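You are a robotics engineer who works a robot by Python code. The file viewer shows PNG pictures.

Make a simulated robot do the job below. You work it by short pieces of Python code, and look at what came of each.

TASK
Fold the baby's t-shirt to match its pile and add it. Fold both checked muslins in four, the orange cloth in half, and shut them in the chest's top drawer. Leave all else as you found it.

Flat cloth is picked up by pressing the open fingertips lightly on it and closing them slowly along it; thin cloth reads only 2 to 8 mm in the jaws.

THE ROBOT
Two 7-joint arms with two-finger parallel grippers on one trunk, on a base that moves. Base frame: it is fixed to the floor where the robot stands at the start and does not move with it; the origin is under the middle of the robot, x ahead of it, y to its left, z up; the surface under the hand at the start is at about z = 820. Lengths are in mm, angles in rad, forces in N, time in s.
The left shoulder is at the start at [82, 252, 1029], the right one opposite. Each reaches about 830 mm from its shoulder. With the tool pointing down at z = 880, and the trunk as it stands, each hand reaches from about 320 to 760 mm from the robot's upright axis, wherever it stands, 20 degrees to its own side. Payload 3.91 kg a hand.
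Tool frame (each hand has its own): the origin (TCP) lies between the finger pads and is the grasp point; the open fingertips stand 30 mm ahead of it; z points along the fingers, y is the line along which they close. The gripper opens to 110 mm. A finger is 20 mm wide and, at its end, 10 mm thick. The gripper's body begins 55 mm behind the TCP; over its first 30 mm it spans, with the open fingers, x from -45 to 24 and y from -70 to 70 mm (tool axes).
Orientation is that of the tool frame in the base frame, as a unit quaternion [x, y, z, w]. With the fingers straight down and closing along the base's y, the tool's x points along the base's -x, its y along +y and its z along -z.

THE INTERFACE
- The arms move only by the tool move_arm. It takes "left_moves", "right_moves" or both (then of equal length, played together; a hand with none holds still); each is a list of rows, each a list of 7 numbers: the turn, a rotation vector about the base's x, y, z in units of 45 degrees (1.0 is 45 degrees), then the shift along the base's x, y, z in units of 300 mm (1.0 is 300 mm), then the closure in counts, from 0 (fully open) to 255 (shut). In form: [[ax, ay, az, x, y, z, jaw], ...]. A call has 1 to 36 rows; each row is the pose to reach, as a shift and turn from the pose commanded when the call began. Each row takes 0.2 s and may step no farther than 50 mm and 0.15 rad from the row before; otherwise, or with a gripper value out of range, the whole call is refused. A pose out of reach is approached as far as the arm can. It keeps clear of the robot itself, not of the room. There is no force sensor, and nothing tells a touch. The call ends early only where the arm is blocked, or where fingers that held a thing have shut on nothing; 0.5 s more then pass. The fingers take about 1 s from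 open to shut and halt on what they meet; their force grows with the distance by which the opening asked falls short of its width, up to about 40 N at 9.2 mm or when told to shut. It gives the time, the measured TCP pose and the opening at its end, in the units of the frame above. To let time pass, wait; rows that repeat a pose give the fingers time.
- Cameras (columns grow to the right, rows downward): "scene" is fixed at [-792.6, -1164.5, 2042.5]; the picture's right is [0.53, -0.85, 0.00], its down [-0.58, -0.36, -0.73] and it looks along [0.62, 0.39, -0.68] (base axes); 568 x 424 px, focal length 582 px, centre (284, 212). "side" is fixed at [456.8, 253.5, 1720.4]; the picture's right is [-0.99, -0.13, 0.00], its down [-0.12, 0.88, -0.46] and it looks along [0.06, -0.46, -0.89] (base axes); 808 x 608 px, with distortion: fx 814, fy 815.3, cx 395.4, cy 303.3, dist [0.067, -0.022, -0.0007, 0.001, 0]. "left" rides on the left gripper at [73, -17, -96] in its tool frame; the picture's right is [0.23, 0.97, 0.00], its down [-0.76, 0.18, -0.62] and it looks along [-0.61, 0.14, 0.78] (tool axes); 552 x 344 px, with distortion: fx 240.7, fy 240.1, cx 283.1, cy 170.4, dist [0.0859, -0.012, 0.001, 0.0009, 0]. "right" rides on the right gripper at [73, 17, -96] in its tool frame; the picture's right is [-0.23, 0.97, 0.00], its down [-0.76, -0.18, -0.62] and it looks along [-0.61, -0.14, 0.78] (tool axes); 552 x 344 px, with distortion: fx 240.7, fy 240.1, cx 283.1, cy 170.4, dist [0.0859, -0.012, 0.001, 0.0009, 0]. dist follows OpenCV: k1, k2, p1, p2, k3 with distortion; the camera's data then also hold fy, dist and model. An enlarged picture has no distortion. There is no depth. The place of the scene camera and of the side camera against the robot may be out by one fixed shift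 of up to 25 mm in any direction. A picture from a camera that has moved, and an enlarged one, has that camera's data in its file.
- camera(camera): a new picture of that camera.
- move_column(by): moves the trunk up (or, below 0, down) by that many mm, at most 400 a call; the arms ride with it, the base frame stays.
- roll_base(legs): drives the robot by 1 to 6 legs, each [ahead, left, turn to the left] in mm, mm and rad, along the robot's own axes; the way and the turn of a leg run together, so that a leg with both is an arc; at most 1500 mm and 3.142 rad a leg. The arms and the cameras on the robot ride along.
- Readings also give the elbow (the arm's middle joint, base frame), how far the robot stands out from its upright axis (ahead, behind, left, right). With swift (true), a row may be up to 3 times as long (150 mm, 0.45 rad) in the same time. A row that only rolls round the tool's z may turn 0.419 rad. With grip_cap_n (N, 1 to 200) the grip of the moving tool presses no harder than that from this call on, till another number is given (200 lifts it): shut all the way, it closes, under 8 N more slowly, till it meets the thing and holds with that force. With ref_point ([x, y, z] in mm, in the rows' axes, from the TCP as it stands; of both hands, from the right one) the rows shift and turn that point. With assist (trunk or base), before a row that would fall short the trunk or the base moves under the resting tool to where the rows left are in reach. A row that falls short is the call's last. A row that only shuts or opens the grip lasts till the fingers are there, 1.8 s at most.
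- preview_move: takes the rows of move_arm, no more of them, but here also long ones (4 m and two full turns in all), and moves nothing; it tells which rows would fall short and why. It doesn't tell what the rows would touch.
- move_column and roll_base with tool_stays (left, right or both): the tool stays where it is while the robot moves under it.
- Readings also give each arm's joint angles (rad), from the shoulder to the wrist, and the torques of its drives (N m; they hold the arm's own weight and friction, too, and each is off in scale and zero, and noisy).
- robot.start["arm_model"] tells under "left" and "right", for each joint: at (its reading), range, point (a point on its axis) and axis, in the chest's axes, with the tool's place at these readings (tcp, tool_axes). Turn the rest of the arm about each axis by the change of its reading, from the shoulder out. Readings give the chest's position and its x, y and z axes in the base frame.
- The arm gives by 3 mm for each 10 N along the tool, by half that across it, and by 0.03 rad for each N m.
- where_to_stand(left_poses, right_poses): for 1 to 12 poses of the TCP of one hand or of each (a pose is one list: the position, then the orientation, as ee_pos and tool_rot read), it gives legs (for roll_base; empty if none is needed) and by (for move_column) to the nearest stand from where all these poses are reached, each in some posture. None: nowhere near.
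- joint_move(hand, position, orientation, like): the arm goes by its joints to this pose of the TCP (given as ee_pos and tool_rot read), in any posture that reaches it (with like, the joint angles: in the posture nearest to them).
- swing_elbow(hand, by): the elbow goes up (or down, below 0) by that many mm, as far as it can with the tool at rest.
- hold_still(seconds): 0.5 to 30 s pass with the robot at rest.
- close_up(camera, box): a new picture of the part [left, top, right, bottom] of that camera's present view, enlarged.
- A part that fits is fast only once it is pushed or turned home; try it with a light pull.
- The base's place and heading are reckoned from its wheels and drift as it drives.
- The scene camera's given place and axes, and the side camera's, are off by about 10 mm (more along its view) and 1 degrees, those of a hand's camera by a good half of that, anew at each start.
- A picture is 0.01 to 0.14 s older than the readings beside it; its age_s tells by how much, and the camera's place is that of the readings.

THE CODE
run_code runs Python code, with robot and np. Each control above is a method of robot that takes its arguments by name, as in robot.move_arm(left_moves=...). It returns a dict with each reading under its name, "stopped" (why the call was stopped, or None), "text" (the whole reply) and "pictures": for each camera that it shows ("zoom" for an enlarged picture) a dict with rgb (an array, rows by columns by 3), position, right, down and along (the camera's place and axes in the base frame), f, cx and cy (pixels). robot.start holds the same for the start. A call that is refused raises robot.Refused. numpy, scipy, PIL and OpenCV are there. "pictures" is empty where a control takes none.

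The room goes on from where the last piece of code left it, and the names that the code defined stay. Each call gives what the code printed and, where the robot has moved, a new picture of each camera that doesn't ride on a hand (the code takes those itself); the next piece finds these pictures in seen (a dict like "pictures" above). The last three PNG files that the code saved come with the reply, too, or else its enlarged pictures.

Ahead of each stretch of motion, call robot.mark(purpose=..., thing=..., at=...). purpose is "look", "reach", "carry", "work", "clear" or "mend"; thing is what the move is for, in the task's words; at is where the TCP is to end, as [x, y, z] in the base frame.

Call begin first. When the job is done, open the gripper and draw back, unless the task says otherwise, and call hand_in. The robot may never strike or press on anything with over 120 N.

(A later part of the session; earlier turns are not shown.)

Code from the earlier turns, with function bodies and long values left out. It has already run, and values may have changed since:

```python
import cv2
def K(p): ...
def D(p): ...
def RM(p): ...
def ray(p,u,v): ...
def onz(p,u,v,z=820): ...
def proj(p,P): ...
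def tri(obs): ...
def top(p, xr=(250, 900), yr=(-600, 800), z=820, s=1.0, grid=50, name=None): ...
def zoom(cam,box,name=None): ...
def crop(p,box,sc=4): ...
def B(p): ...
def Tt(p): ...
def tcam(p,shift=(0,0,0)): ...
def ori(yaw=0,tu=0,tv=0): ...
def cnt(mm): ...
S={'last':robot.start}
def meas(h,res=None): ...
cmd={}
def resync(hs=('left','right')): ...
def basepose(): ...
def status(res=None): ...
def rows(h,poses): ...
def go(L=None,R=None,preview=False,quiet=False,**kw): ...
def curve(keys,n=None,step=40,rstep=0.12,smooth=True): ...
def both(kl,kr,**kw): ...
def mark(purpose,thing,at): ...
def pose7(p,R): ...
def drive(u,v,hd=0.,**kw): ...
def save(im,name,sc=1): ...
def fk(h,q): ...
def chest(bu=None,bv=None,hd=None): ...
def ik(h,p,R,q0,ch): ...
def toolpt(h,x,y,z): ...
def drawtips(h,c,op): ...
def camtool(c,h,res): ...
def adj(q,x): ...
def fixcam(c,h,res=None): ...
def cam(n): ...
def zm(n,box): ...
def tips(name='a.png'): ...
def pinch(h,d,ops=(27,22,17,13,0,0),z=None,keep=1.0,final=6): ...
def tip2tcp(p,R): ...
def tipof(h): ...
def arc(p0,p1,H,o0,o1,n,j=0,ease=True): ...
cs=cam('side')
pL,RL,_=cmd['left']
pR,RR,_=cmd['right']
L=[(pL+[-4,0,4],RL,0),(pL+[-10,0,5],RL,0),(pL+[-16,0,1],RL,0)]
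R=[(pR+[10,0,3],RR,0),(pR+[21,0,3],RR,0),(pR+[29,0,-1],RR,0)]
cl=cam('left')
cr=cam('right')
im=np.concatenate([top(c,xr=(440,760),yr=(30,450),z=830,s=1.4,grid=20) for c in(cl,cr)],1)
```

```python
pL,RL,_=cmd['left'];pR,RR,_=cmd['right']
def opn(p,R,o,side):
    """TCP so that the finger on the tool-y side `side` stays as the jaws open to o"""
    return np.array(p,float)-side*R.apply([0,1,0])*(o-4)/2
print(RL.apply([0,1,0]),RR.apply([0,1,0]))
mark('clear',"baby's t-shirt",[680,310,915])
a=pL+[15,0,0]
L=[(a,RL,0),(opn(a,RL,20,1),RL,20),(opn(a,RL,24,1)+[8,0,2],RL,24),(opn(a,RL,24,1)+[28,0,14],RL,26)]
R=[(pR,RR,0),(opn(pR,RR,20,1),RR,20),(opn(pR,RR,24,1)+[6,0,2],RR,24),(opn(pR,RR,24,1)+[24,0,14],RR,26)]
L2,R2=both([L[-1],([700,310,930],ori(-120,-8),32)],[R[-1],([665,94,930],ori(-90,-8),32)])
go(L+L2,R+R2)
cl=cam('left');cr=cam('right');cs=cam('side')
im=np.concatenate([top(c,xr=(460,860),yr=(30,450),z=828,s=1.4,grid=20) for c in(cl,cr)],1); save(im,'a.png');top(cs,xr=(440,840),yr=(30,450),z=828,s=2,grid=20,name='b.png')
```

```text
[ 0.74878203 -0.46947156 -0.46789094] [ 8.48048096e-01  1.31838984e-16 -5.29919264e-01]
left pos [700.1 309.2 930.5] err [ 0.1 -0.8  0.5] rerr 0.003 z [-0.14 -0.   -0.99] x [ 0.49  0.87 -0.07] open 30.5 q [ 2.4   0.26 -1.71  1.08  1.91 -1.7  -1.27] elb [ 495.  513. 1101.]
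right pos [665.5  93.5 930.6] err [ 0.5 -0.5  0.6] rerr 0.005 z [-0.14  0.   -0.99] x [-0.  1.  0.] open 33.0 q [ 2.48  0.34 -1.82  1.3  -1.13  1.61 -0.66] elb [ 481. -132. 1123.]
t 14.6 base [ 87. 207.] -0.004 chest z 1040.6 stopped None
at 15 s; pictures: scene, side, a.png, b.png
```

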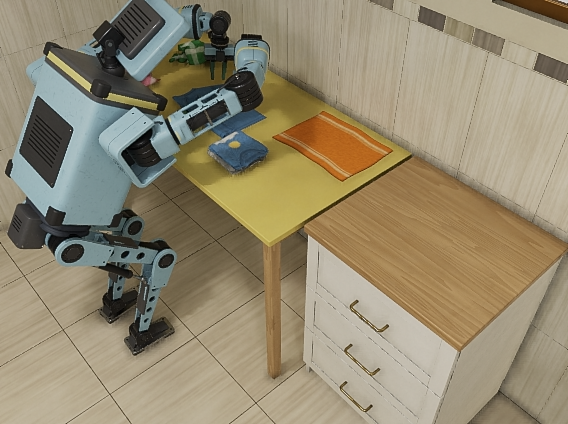

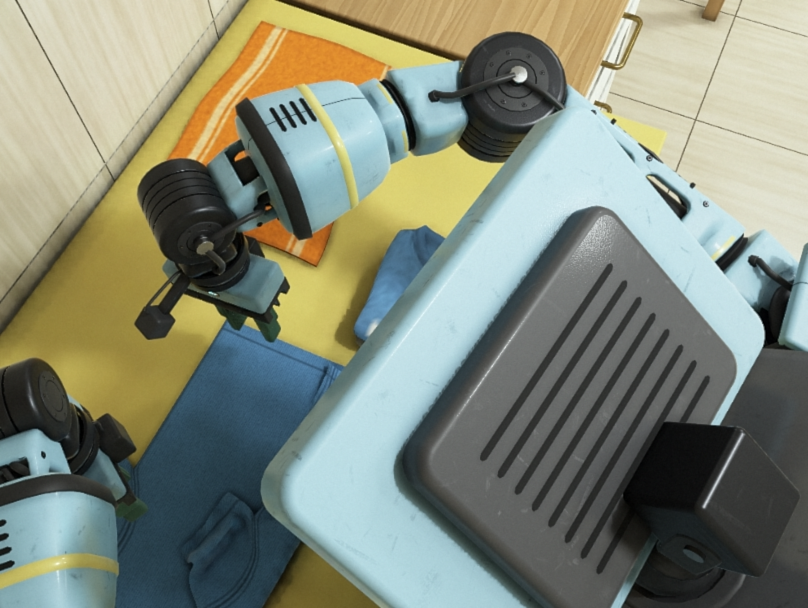

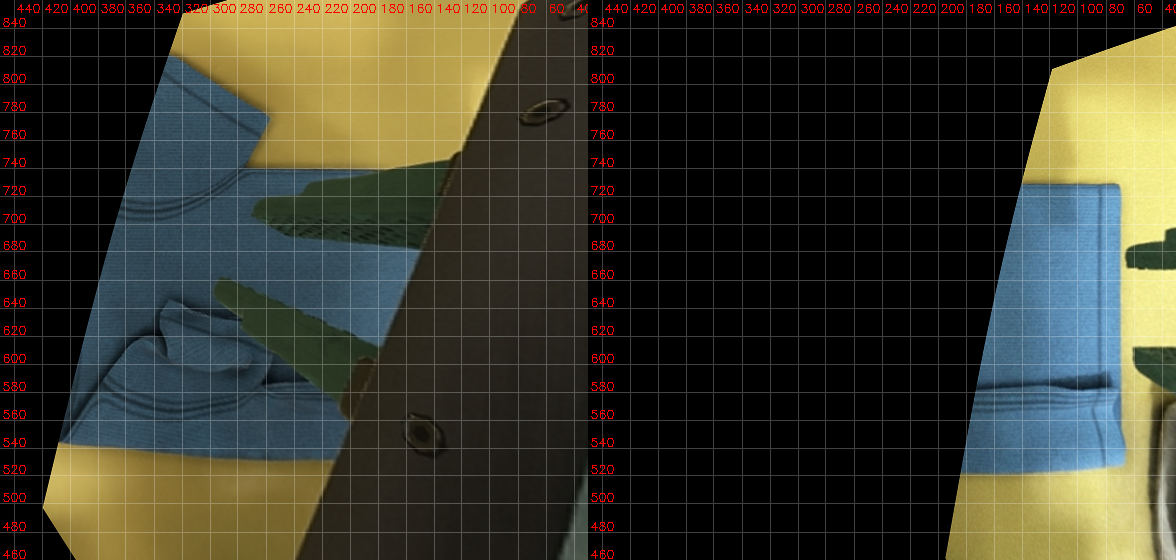

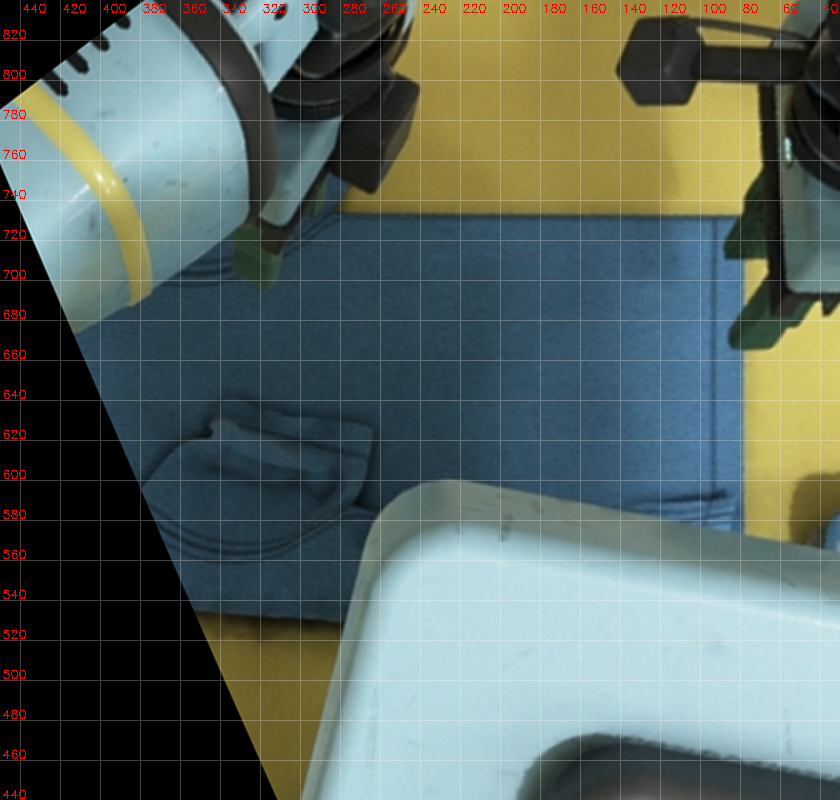

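```python
L,R=both([cmd['left'],([778,318,900],ori(-122),30),([790,320,868],ori(-122),28)],[cmd['right'],([712,90,900],ori(-90),32),([718,88,868],ori(-90),32)],step=30)
r_=go(L,R,preview=True)
```

```text
every row is in reach
at 15 s; pictures: scene, side
```

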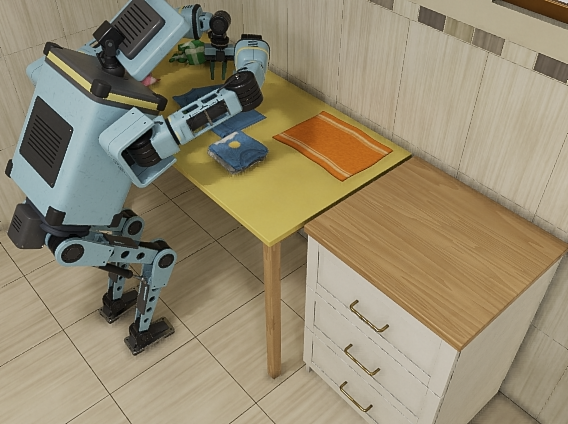

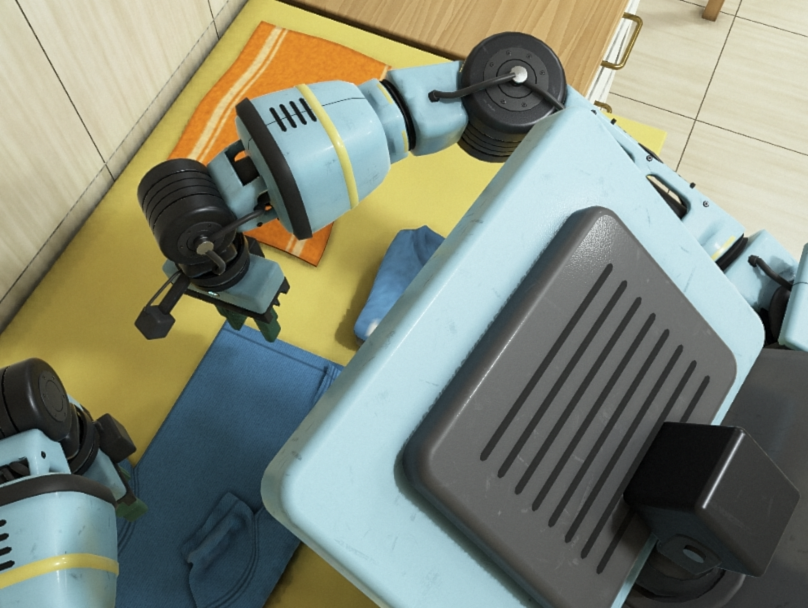

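```python
mark('reach',"baby's t-shirt",[790,320,850])
go(L,R)
cl=cam('left');cr=cam('right')
def local(h,c,half=80,z=824,s=3.5,grid=20,tipsat=None):
    p=tipof(h); im=top(c,xr=(p[0]-half,p[0]+half),yr=(p[1]-half,p[1]+half),z=z,s=s,grid=grid)
    pm,Rm=meas(h); pm=pm+Rm.apply([0,0,30]); j=cmd[h][2]
    for sg in(-1,1):
        Q=[pm+Rm.apply([x,sg*(j/2+y),0]) for x,y in((-10,0),(10,0),(10,10),(-10,10))]
        cv2.polylines(im,[np.array([[(p[1]+half-q[1])*s,(p[0]+half-q[0])*s] for q in Q]).round().astype(np.int32)],True,(255,0,0),1)
    return im
save(np.concatenate([local('left',cl),local('right',cr)],1),'a.png')
```

```text
left pos [790.  320.1 867.9] err [-0.   0.1 -0.1] rerr 0.003 z [ 0.  0. -1.] x [0.53 0.85 0.  ] open 27.5 q [ 2.25  0.04 -1.71  0.55  1.73 -1.57 -1.62] elb [ 506.  442. 1053.]
right pos [717.9  87.4 867.8] err [-0.1 -0.6 -0.2] rerr 0.005 z [-0.  0. -1.] x [-0.  1.  0.] open 33.0 q [ 2.38  0.3  -1.86  1.19 -1.3   1.44 -0.74] elb [ 492. -120. 1089.]
t 16.2 base [ 87. 207.] -0.004 chest z 1040.5 stopped None
at 16 s; pictures: scene, side, a.png
```

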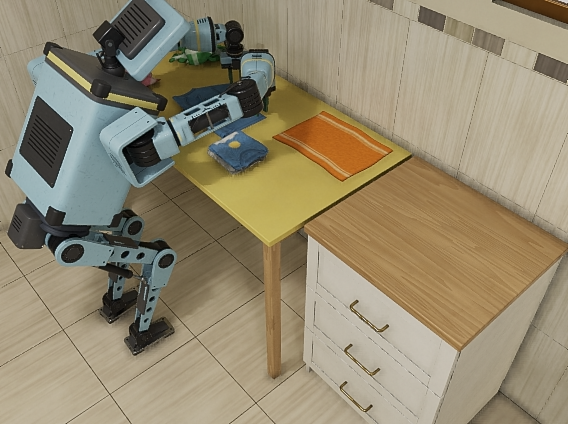

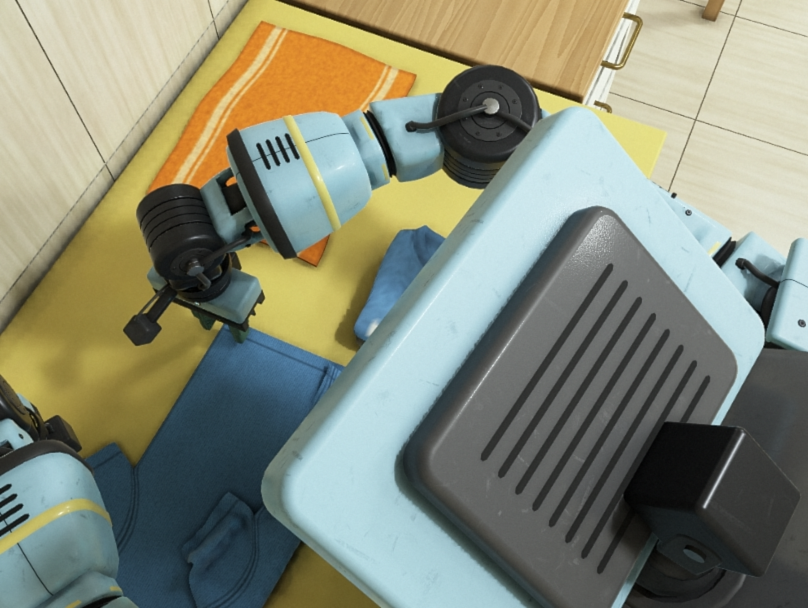

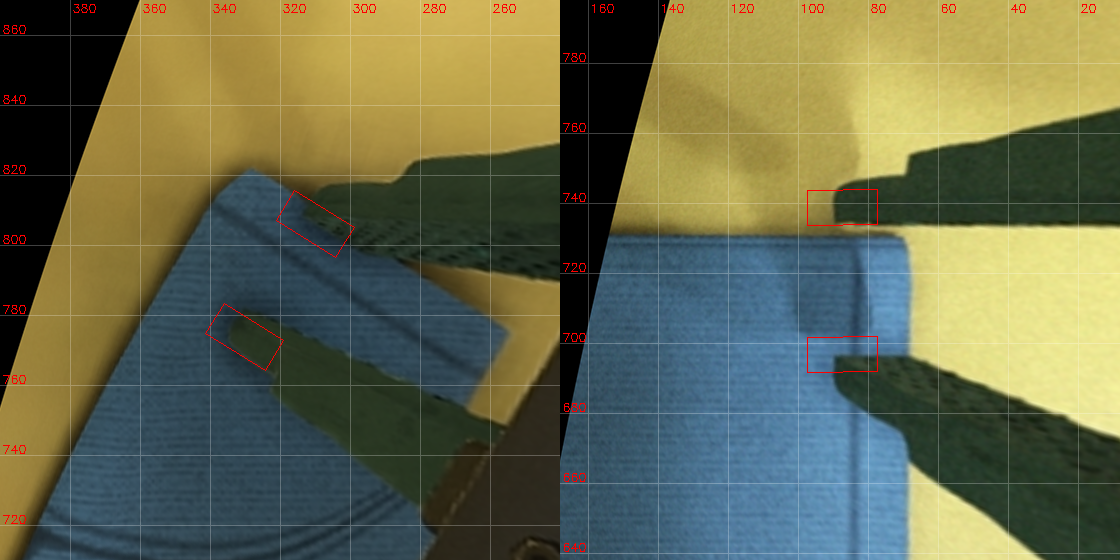

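```python
L=[([791,306,862],ori(-122),28),([791,301,856],ori(-122),28),([791,301,851],ori(-122),28)]
R=[([719,87,862],ori(-90),32),([719,87,856],ori(-90),32),([719,87,850.5],ori(-90),32)]
mark('reach',"baby's t-shirt",[783,306,851])
go(L,R)
a,b=tips('b.png')
eL=meas('left')[0][2]-cmd['left'][0][2]; eR=meas('right')[0][2]-cmd['right'][0][2]
if 1.2<eL<6 and 1.2<eR<6:
    go(pinch('left',[-.848,.53],ops=(23,18,13,0,0)),pinch('right',[-1,0],ops=(26,20,14,0,0)))
    tips('a.png')
```

```text
left pos [790.9 302.1 858.2] err [-0.1  1.1  7.2] rerr 0.010 z [ 0.    0.01 -1.  ] x [0.53 0.85 0.01] open 27.5 q [ 2.23 -0.04 -1.71  0.44  1.72 -1.57 -1.65] elb [ 504.  415. 1045.]
right pos [718.4  86.8 852.9] err [-0.6 -0.2  2.4] rerr 0.002 z [-0.  0. -1.] x [0. 1. 0.] open 33.0 q [ 2.37  0.3  -1.89  1.19 -1.29  1.41 -0.74] elb [ 493. -119. 1085.]
t 17.1 base [ 87. 207.] -0.004 chest z 1040.1 stopped None
at 17 s; pictures: scene, side, b.png
```

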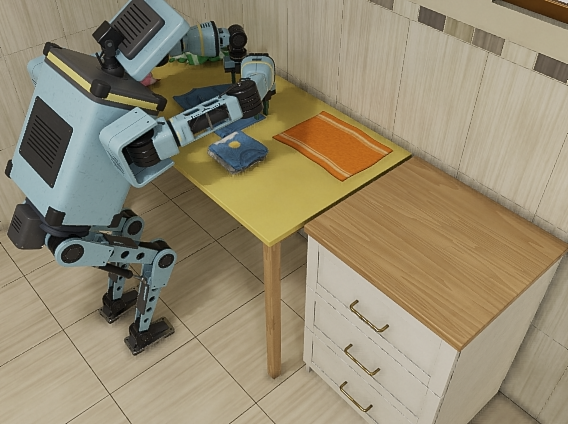

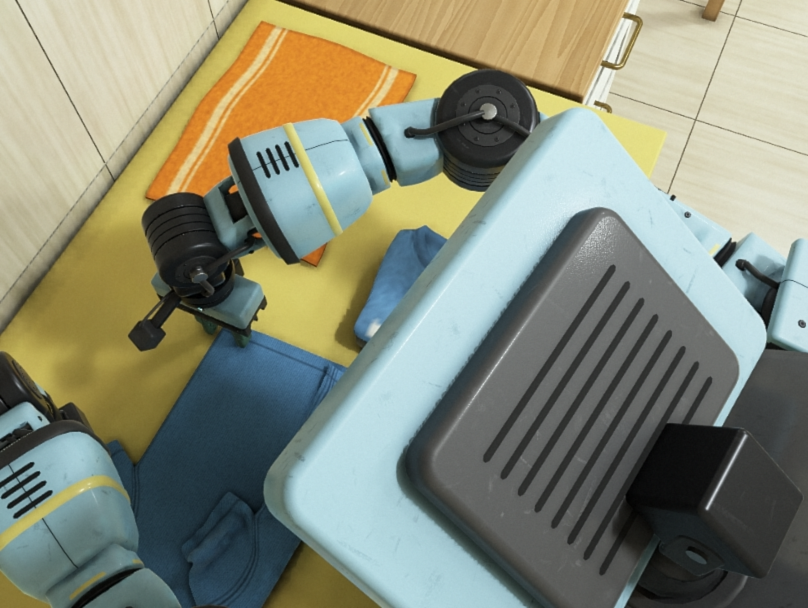

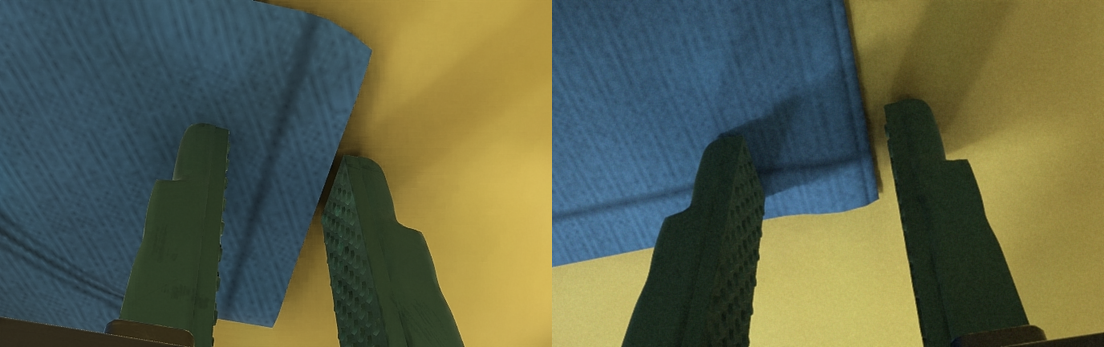

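```python
go(pinch('left',[-.848,.53],ops=(23,18,13,0,0),z=855),pinch('right',[-1,0],ops=(26,20,14,0,0)))
tips('a.png')
```

```text
left pos [781.7 306.3 858.4] err [ 0.1 -0.6  3.4] rerr 0.005 z [ 0. -0. -1.] x [0.53 0.85 0.  ] open 4.5 q [ 2.27  0.06 -1.78  0.64  1.79 -1.52 -1.56] elb [ 507.  447. 1054.]
right pos [705.8  86.7 852.8] err [-0.2 -0.3  2.3] rerr 0.004 z [ 0.  0. -1.] x [0. 1. 0.] open 5.0 q [ 2.38  0.33 -1.89  1.27 -1.3   1.4  -0.69] elb [ 489. -129. 1088.]
t 18.4 base [ 87. 207.] -0.004 chest z 1038.8 stopped None
at 18 s; pictures: scene, side, a.png
```

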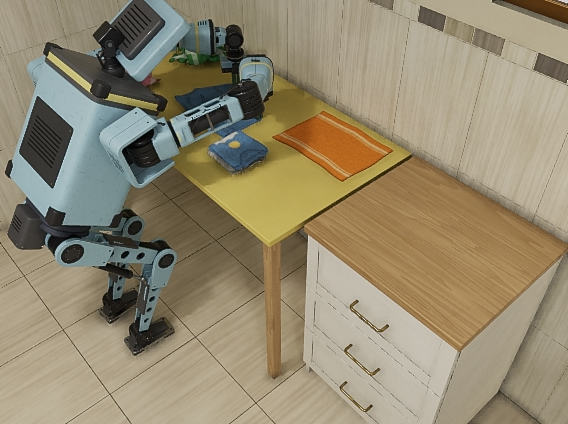

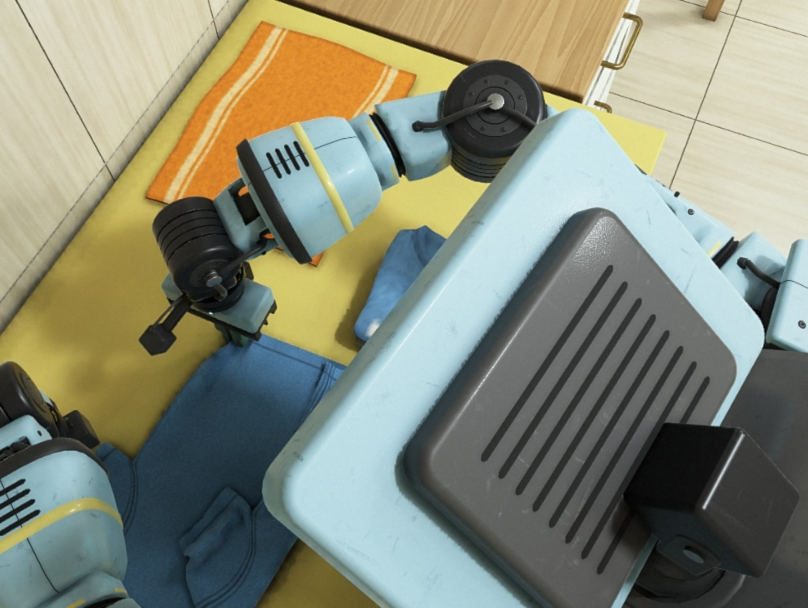

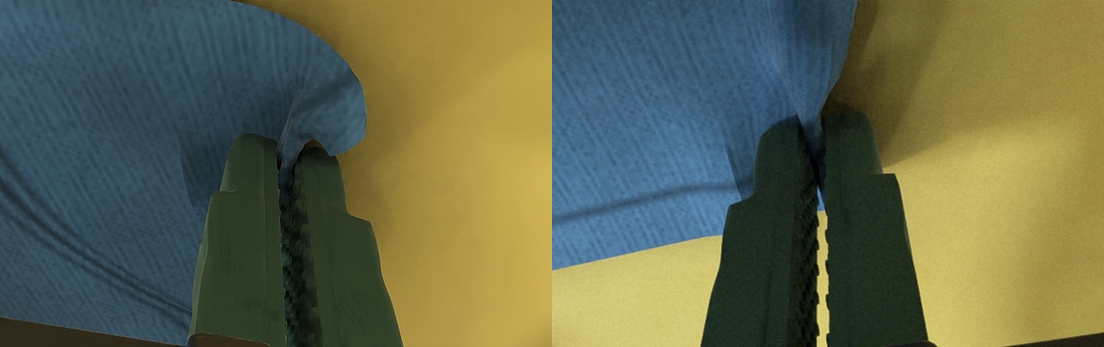

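```python
L=arc([782,306,828],[614,303,848],66,(-122,0,0),(-62,32,0),12)
R=arc([706,87,823],[630,87,841],26,(-90,0,0),(-90,32,0),12)
go(L,R,preview=True)
mark('work',"baby's t-shirt",L[-1][0])
go(L,R)
cl=cam('left');cr=cam('right');cs=cam('side')
im=np.concatenate([top(c,xr=(460,780),yr=(30,450),z=830,s=1.4,grid=20) for c in(cl,cr)],1); save(im,'a.png');top(cs,xr=(480,780),yr=(30,450),z=830,s=2,grid=20,name='b.png');tips('c.png')
```

```text
every row is in reach
left pos [597.3 302.5 873.6] err [-0.8 -0.5  0.2] rerr 0.008 z [ 0.53 -0.01 -0.85] x [-0.39  0.88 -0.25] open 4.0 q [ 2.5   0.52 -1.91  2.15  1.15 -1.31  0.64] elb [ 463.  599. 1119.]
right pos [613.8  86.6 866.4] err [-0.3 -0.4 -0. ] rerr 0.005 z [ 0.53  0.   -0.85] x [0. 1. 0.] open 3.0 q [ 2.57  0.55 -2.02  2.12 -1.99  1.2   0.11] elb [ 451. -197. 1133.]
t 21.2 base [ 87. 207.] -0.004 chest z 1040.2 stopped None
at 21 s; pictures: scene, side, a.png, b.png, c.png
```

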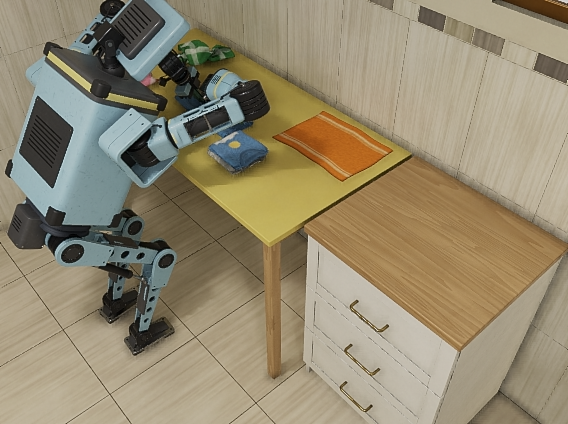

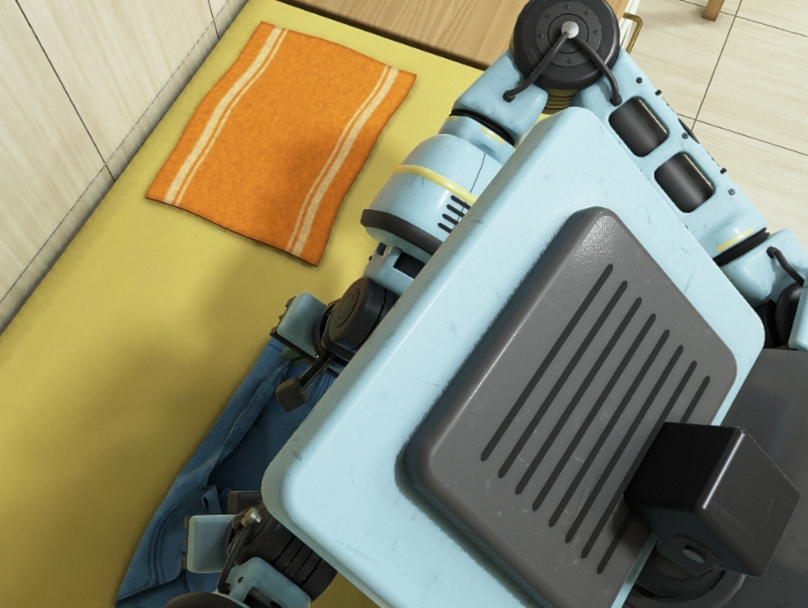

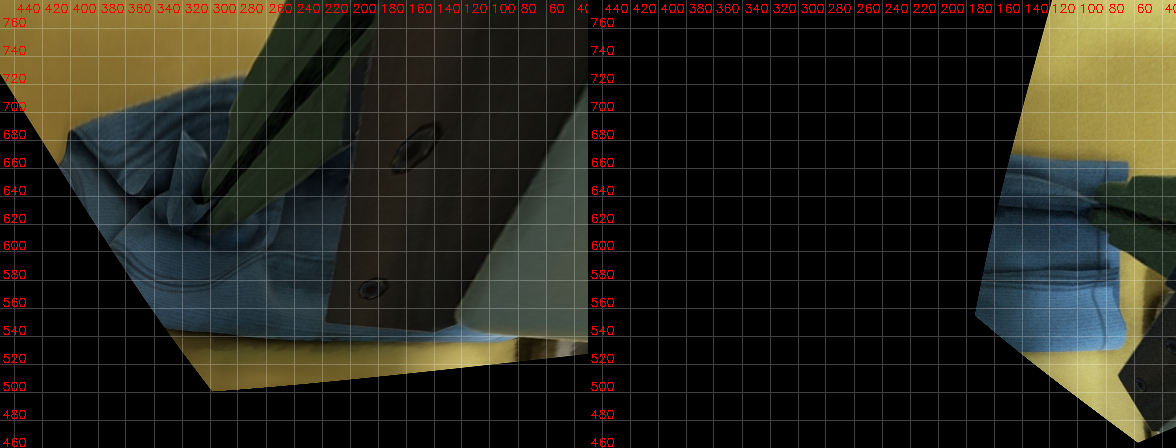

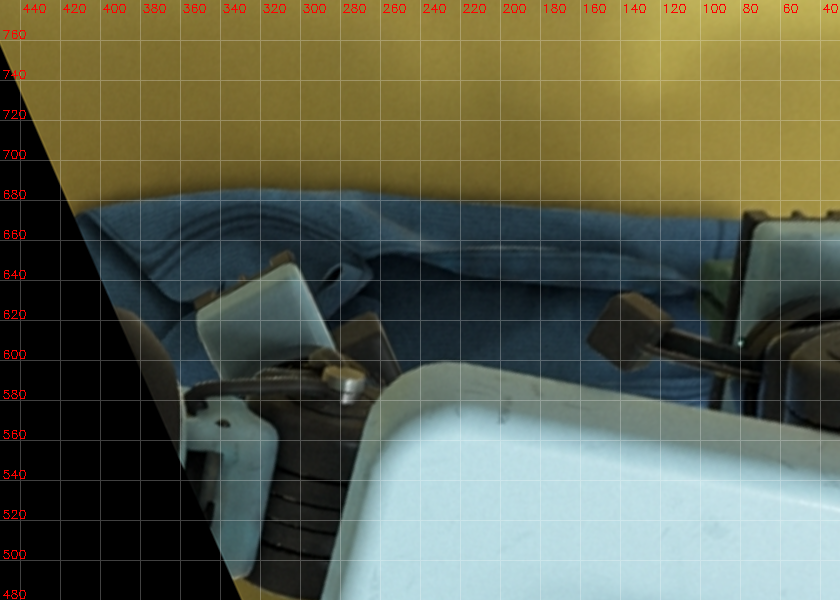

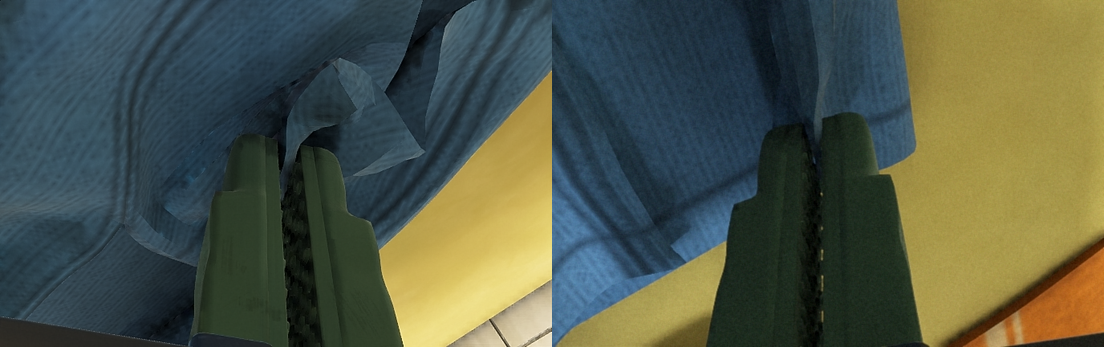

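```python
pL,RL,_=cmd['left'];pR,RR,_=cmd['right']
a=pL+[-22,0,0]
mark('work',"baby's t-shirt",a)
go([(pL+[-11,0,0],RL,0),(a,RL,0)],None,quiet=True)
mark('clear',"baby's t-shirt",[540,330,950])
L=[(opn(a,RL,20,-1),RL,20),(opn(a,RL,24,-1)+[-8,0,2],RL,24),(opn(a,RL,24,-1)+[-28,0,14],RL,26)]
R=[(opn(pR,RR,20,-1),RR,20),(opn(pR,RR,24,-1)+[-6,0,2],RR,24),(opn(pR,RR,24,-1)+[-22,0,14],RR,26)]
L2,R2=both([L[-1],([560,370,960],ori(-80,8),40)],[R[-1],([570,130,960],ori(-90,8),40)])
go(L+L2,R+R2)
cl=cam('left');cr=cam('right');cs=cam('side')
im=np.concatenate([top(c,xr=(460,760),yr=(30,470),z=830,s=1.4,grid=20) for c in(cl,cr)],1); save(im,'a.png');top(cs,xr=(480,780),yr=(30,450),z=830,s=2,grid=20,name='b.png');save(cl,'c.png',2)
```

```text
left pos [559.9 369.2 960.7] err [-0.1 -0.8  0.7] rerr 0.002 z [ 0.14 -0.   -0.99] x [-0.17  0.98 -0.02] open 40.0 q [ 2.65  0.72 -1.77  2.03  1.82 -1.49 -0.12] elb [ 415.  655. 1149.]
right pos [569.8 129.8 960.5] err [-0.2 -0.2  0.5] rerr 0.004 z [ 0.14  0.   -0.99] x [-0.  1.  0.] open 40.0 q [ 2.67  0.44 -1.8   1.87 -1.27  1.42 -0.21] elb [ 449. -163. 1174.]
t 24.5 base [ 87. 207.] -0.004 chest z 1040.5 stopped None
at 24 s; pictures: scene, side, a.png, b.png, c.png
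```

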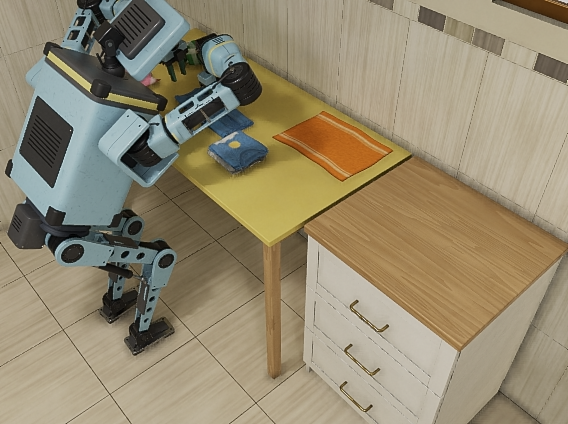

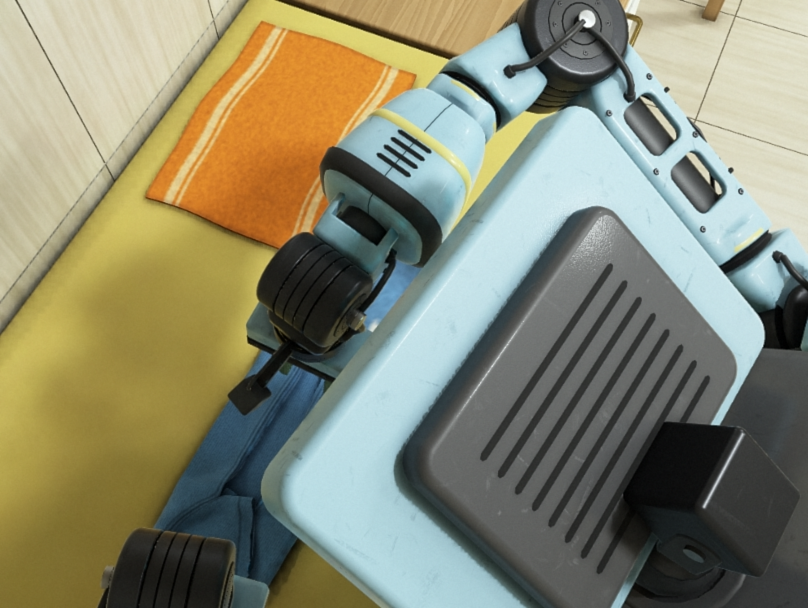

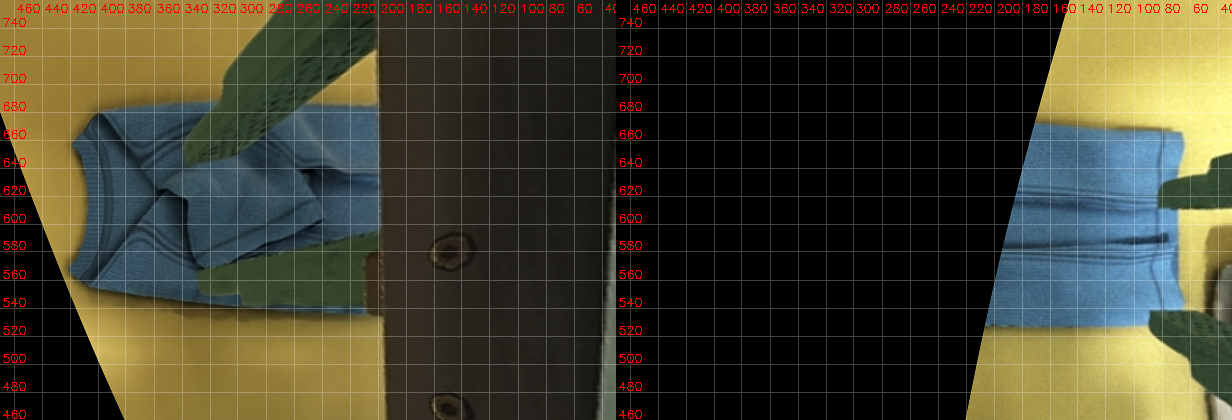

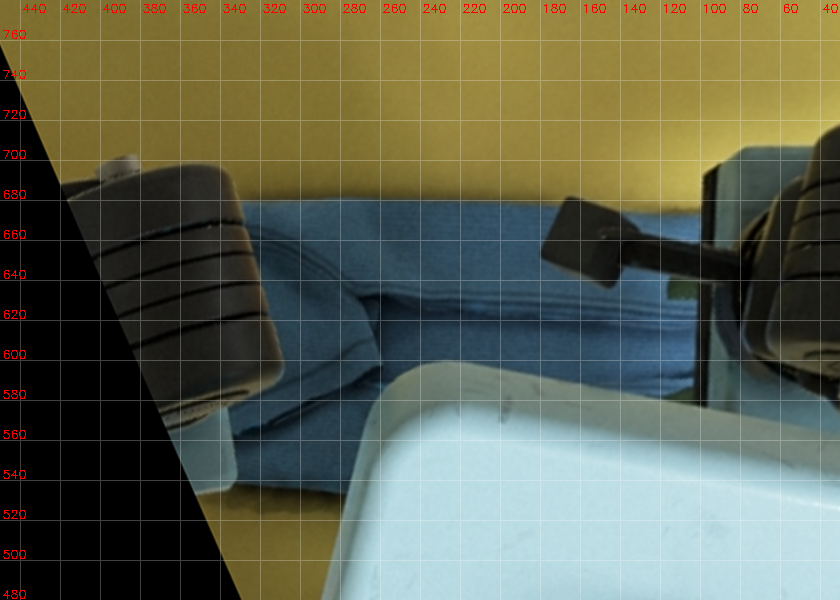

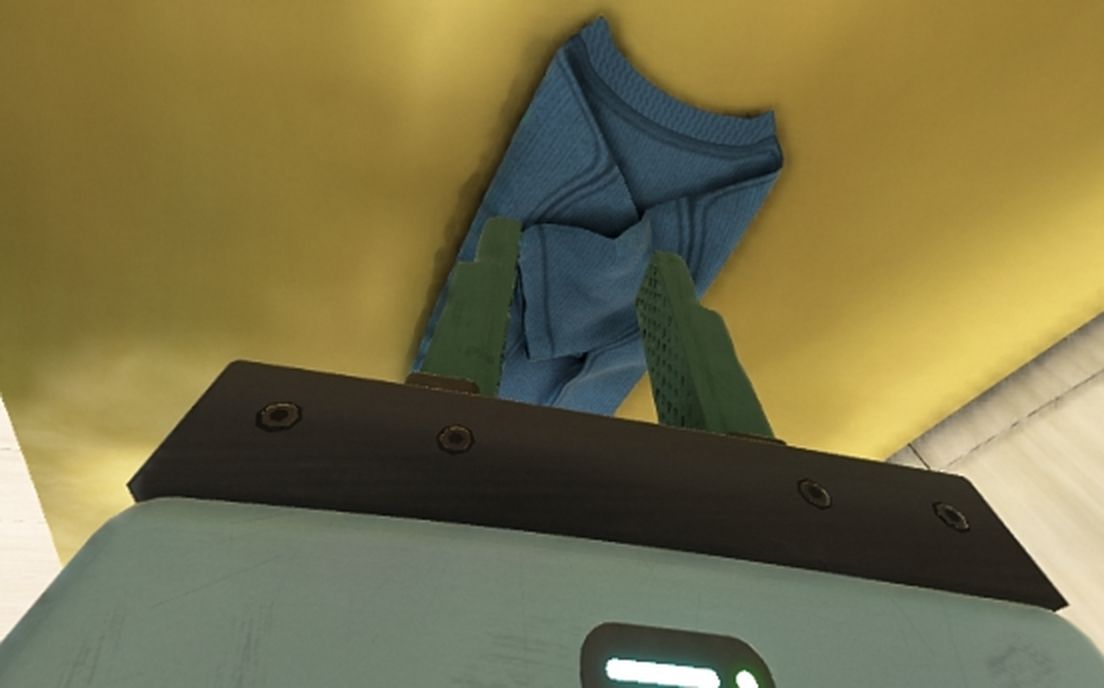

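```python
print([onz(cl,*q,826).round() for q in[(300.5,7.5),(386.5,55),(345,57)]])
oL=ori(-180,-8);oR=ori(0,15)
gL=tip2tcp([652,82,826],oL);gR=tip2tcp([546,80,826],oR)
L,R=both([cmd['left'],([660,230,950],ori(-140,-4),34),(gL+[0,0,50],oL,32),(gL+[0,0,20],oL,32)],[cmd['right'],([545,100,945],ori(-35,12),34),(gR+[0,0,50],oR,32),(gR+[0,0,20],oR,32)],step=35)
La=arc([652,94,826],[655,408,846],100,(-180,-8,0),(-180,-8,-22),16)
Ra=arc([546,92,826],[556,405,846],100,(0,15,0),(0,15,-22),16)
go(L+La,R+Ra,preview=True)
ch=chest()
def clearance(L,R,ch,every=3):
    qL=np.array(S['last']['left_joint angles']);qR=np.array(S['last']['right_joint angles'])
    for i in list(range(0,len(L),every))+[len(L)-1]:
        qL,eL=ik('left',L[i][0],L[i][1],qL,ch);qR,eR=ik('right',R[i][0],R[i][1],qR,ch)
        P=[]
        for h,q in(('left',qL),('right',qR)):
            t,_,pts=fk(h,q); pp=[ch[0]+ch[1]@x for x in(pts[3],pts[5],t)]; P.append(pp)
        fa=[np.linspace(p[0],p[1],12) for p in P]
        d=np.linalg.norm(fa[0][:,None]-fa[1][None],axis=2).min()
        print(i,'err',round(eL,1),round(eR,1),'forearm gap',round(d),'wrists',P[0][1].round(),P[1][1].round(),'q',qL.round(1),qR.round(1))
clearance(L+La,R+Ra,ch)
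```

```text
[array([568., 422., 826.]), array([660., 419., 826.]), array([623., 404., 826.])]
left hand would fall short: row 13, 14, 15, 16, 17 (row 13: the arm would meet the robot's body; short by 8.0 mm and 0.035 rad; another posture of the arm reaches the last pose; with assist the robot looks for a place from which the rows are in reach)
right hand would fall short: row 26, 27, 28, 29, 30, 31, 32 (row 26: the arm would meet the robot's body; short by 13.0 mm and 0.017 rad; no clear posture reaches the last pose from here; it does with the base 0.0 mm ahead and 200.0 to the left; with assist the robot looks for a place from which the rows are in reach)
0 err 0.0 0.0 forearm gap 235 wrists [ 555.  362. 1148.] [ 539.  128. 1148.] q [ 2.6  0.7 -1.8  1.9  1.8 -1.5 -0.3] [ 2.7  0.5 -1.8  1.9 -1.3  1.4 -0.3]
3 err 0.0 0.0 forearm gap 225 wrists [ 614.  325. 1148.] [ 525.  119. 1144.] q [ 2.5  0.5 -1.7  1.7  1.9 -1.5 -0.7] [ 2.7  0.5 -1.8  2.  -1.3  1.4 -0.6]
6 err 0.0 0.0 forearm gap 220 wrists [ 658.  273. 1144.] [ 513.  109. 1137.] q [ 2.5  0.3 -1.7  1.4  1.9 -1.6 -1.1] [ 2.6  0.5 -1.8  2.  -1.4  1.4 -0.9]
9 err 0.0 0.0 forearm gap 206 wrists [ 675.  210. 1137.] [ 503.   97. 1128.] q [ 2.4  0.1 -1.7  1.2  1.9 -1.7 -1.5] [ 2.6  0.6 -1.8  2.1 -1.4  1.4 -1.1]
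12 err 0.0 0.0 forearm gap 164 wrists [ 679.  116. 1119.] [ 493.   85. 1110.] q [ 2.4 -0.2 -1.6  0.8  1.9 -1.7 -1.9] [ 2.6  0.6 -1.8  2.2 -1.5  1.4 -1.4]
15 err 0.0 0.0 forearm gap 142 wrists [ 683.   82. 1064.] [ 489.   80. 1058.] q [ 2.3 -0.4 -1.7  0.5  1.8 -1.7 -2.2] [ 2.5  0.6 -1.9  2.2 -1.6  1.3 -1.6]
18 err 0.0 0.0 forearm gap 154 wrists [ 683.  136. 1100.] [ 490.  134. 1095.] q [ 2.3 -0.1 -1.6  0.9  1.9 -1.6 -2.1] [ 2.6  0.5 -1.8  2.1 -1.5  1.4 -1.5]
21 err 0.0 0.0 forearm gap 155 wrists [ 684.  222. 1140.] [ 492.  220. 1135.] q [ 2.4  0.1 -1.6  1.1  1.9 -1.6 -2.1] [ 2.6  0.2 -1.7  1.9 -1.4  1.5 -1.5]
24 err 0.0 0.0 forearm gap 146 wrists [ 684.  329. 1149.] [ 495.  326. 1143.] q [ 2.4  0.4 -1.5  1.3  2.  -1.6 -2.2] [ 2.6 -0.1 -1.7  1.5 -1.3  1.6 -1.6]
27 err 0.0 3.8 forearm gap 133 wrists [ 685.  424. 1123.] [ 497.  416. 1118.] q [ 2.3  0.6 -1.5  1.4  2.  -1.6 -2.3] [ 2.4 -0.4 -1.6  1.1 -1.6  1.8 -1.7]
30 err 0.0 45.3 forearm gap 166 wrists [ 685.  482. 1069.] [ 492.  418. 1070.] q [ 2.2  0.8 -1.5  1.5  1.9 -1.5 -2.4] [ 2.3 -0.4 -1.6  1.2 -1.7  1.8 -1.6]
31 err 0.0 51.1 forearm gap 171 wrists [ 685.  490. 1048.] [ 492.  418. 1051.] q [ 2.2  0.8 -1.5  1.5  1.9 -1.5 -2.4] [ 2.2 -0.4 -1.6  1.2 -1.8  1.8 -1.6]
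at 24 s; pictures: scene, side
```

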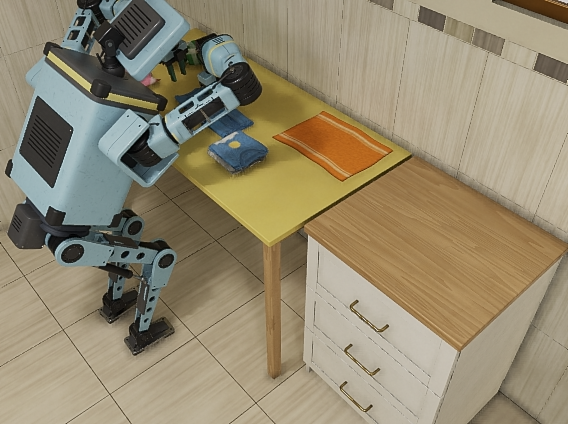

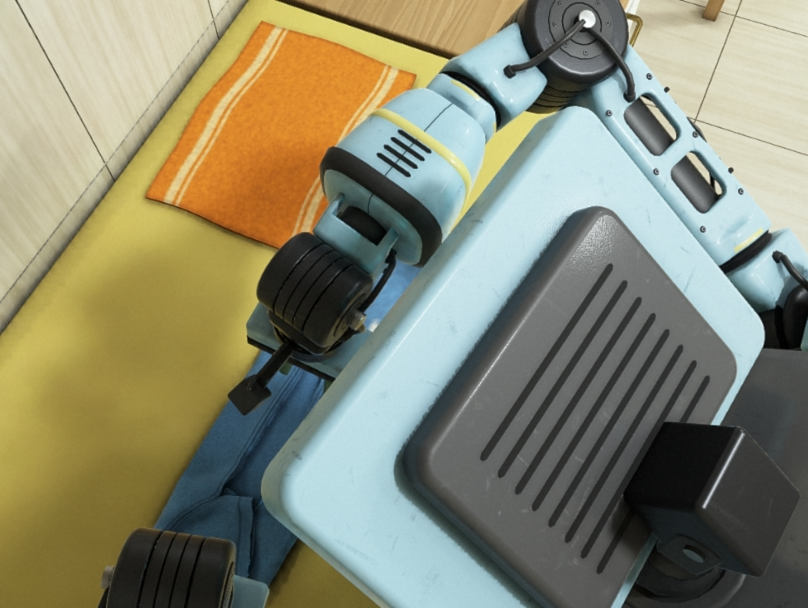

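```python
mark('reach',"baby's t-shirt",gR)
drive(90,157,0)
L,R=both([cmd['left'],([655,200,950],ori(-140,-4),34),(gL+[0,2,50],oL,32),(gL+[0,0,18],oL,32)],[cmd['right'],([545,84,945],ori(-35,12),34),(gR+[0,0,50],oR,32),(gR+[0,0,18],oR,32)],step=35)
r_=go(L,R,preview=True)
if 'every row' in r_['text']:
    go(L,R)
    cl=cam('left');cr=cam('right')
    save(np.concatenate([local('left',cl,z=828),local('right',cr,z=828)],1),'a.png')
    save(np.concatenate([cl['rgb'],cr['rgb']],1),'b.png')
```

```text
left pos [562.6 321.7 960.5] err [0. 0. 0.] rerr 0.000 z [ 0.14 -0.   -0.99] x [-0.17  0.98 -0.03] open 40.0 q [ 2.65  0.72 -1.77  2.03  1.82 -1.49 -0.12] elb [ 416.  607. 1149.]
right pos [572.9  81.8 960.1] err [0. 0. 0.] rerr 0.000 z [ 0.14  0.   -0.99] x [-0.  1.  0.] open 40.0 q [ 2.67  0.44 -1.8   1.87 -1.27  1.42 -0.21] elb [ 453. -212. 1174.]
t 25.9 base [ 95. 158.] -0.003 chest z 1040.3 stopped None
every row is in reach
left pos [655.8  81.7 873.7] err [-0.4 -0.3 -0. ] rerr 0.003 z [-0.14  0.   -0.99] x [ 0.99  0.   -0.14] open 31.0 q [ 2.27 -0.15 -1.66  0.89  1.84 -1.63 -2.11] elb [ 499.  330. 1062.]
right pos [538.2  80.1 872.9] err [-0.1  0.1 -0.1] rerr 0.003 z [ 0.26  0.   -0.97] x [-0.97 -0.   -0.26] open 31.0 q [ 2.5   0.47 -1.83  2.14 -1.64  1.35 -1.48] elb [ 470. -221. 1124.]
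t 29.6 base [ 95. 158.] -0.003 chest z 1041.1 stopped None
at 30 s; pictures: scene, side, a.png, b.png
```

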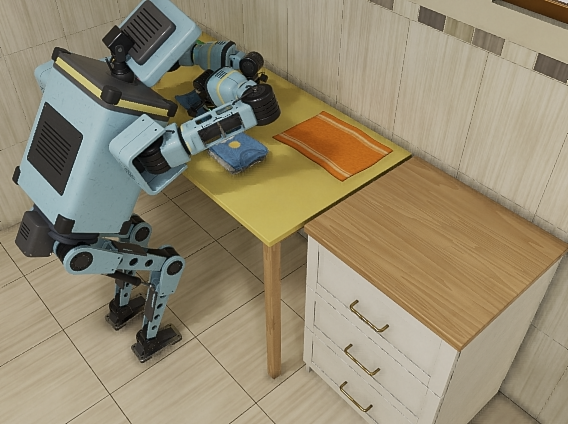

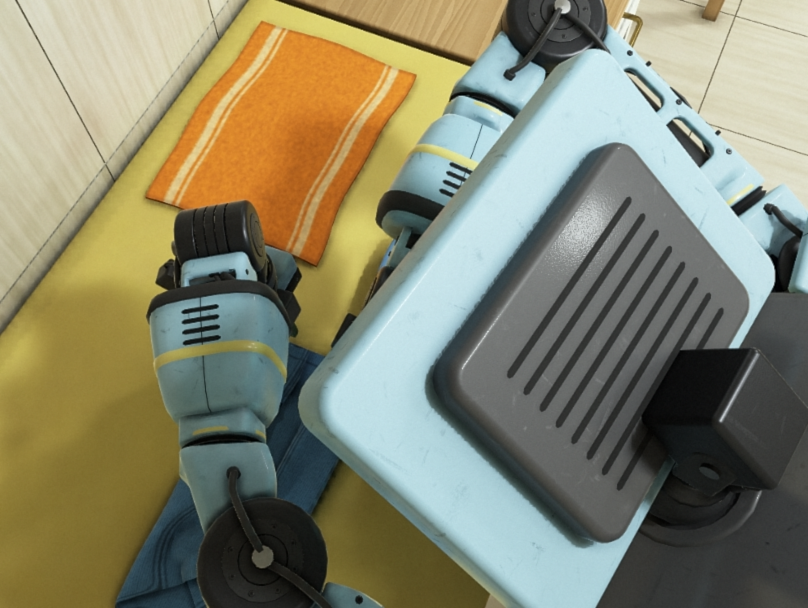

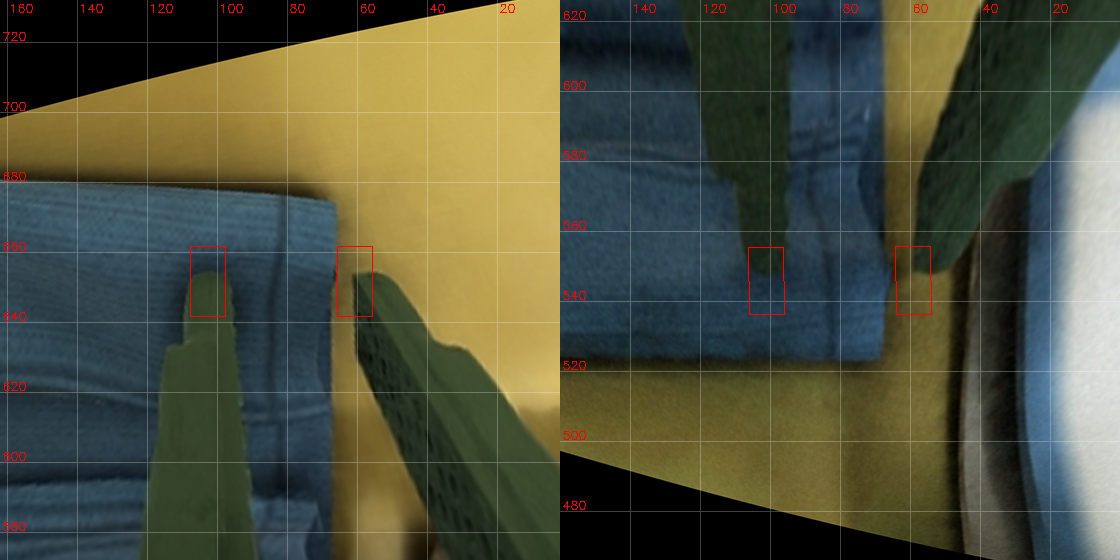

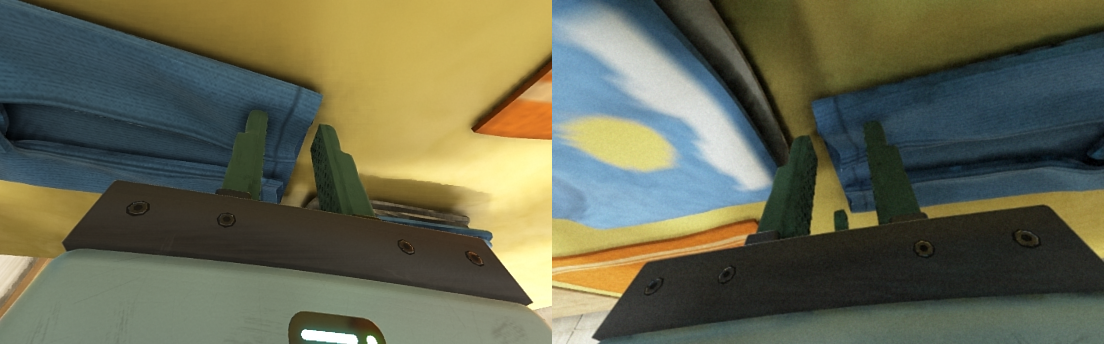

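```python
oL=ori(-180,-8,8);oR=ori(0,15,8)
def tp(p,R,j): return (tip2tcp(p,R),R,j)
L=[tp([655,79,836],ori(-180,-8,5),32),tp([656,78,829],oL,32),tp([656,78,825],oL,32)]
R=[tp([544,80,835],ori(0,15,5),32),tp([543,79.5,828],oR,32),tp([543,79.5,823.5],oR,32)]
mark('reach',"baby's t-shirt",R[-1][0])
go(L,R)
tips('a.png')
```

```text
left pos [658.6  77.8 867.5] err [-1.5  4.  13.1] rerr 0.073 z [-0.14  0.07 -0.99] x [ 0.99  0.01 -0.14] open 31.0 q [ 2.26 -0.22 -1.69  0.77  1.82 -1.68 -2.14] elb [ 493.  305. 1058.]
right pos [534.1  75.5 857.5] err [-1.1  0.1  5.3] rerr 0.002 z [ 0.26  0.14 -0.96] x [-0.97  0.02 -0.26] open 31.0 q [ 2.44  0.57 -1.82  2.21 -1.73  1.23 -1.47] elb [ 462. -252. 1101.]
t 30.3 base [ 95. 158.] -0.003 chest z 1041.1 stopped None
at 30 s; pictures: scene, side, a.png
```

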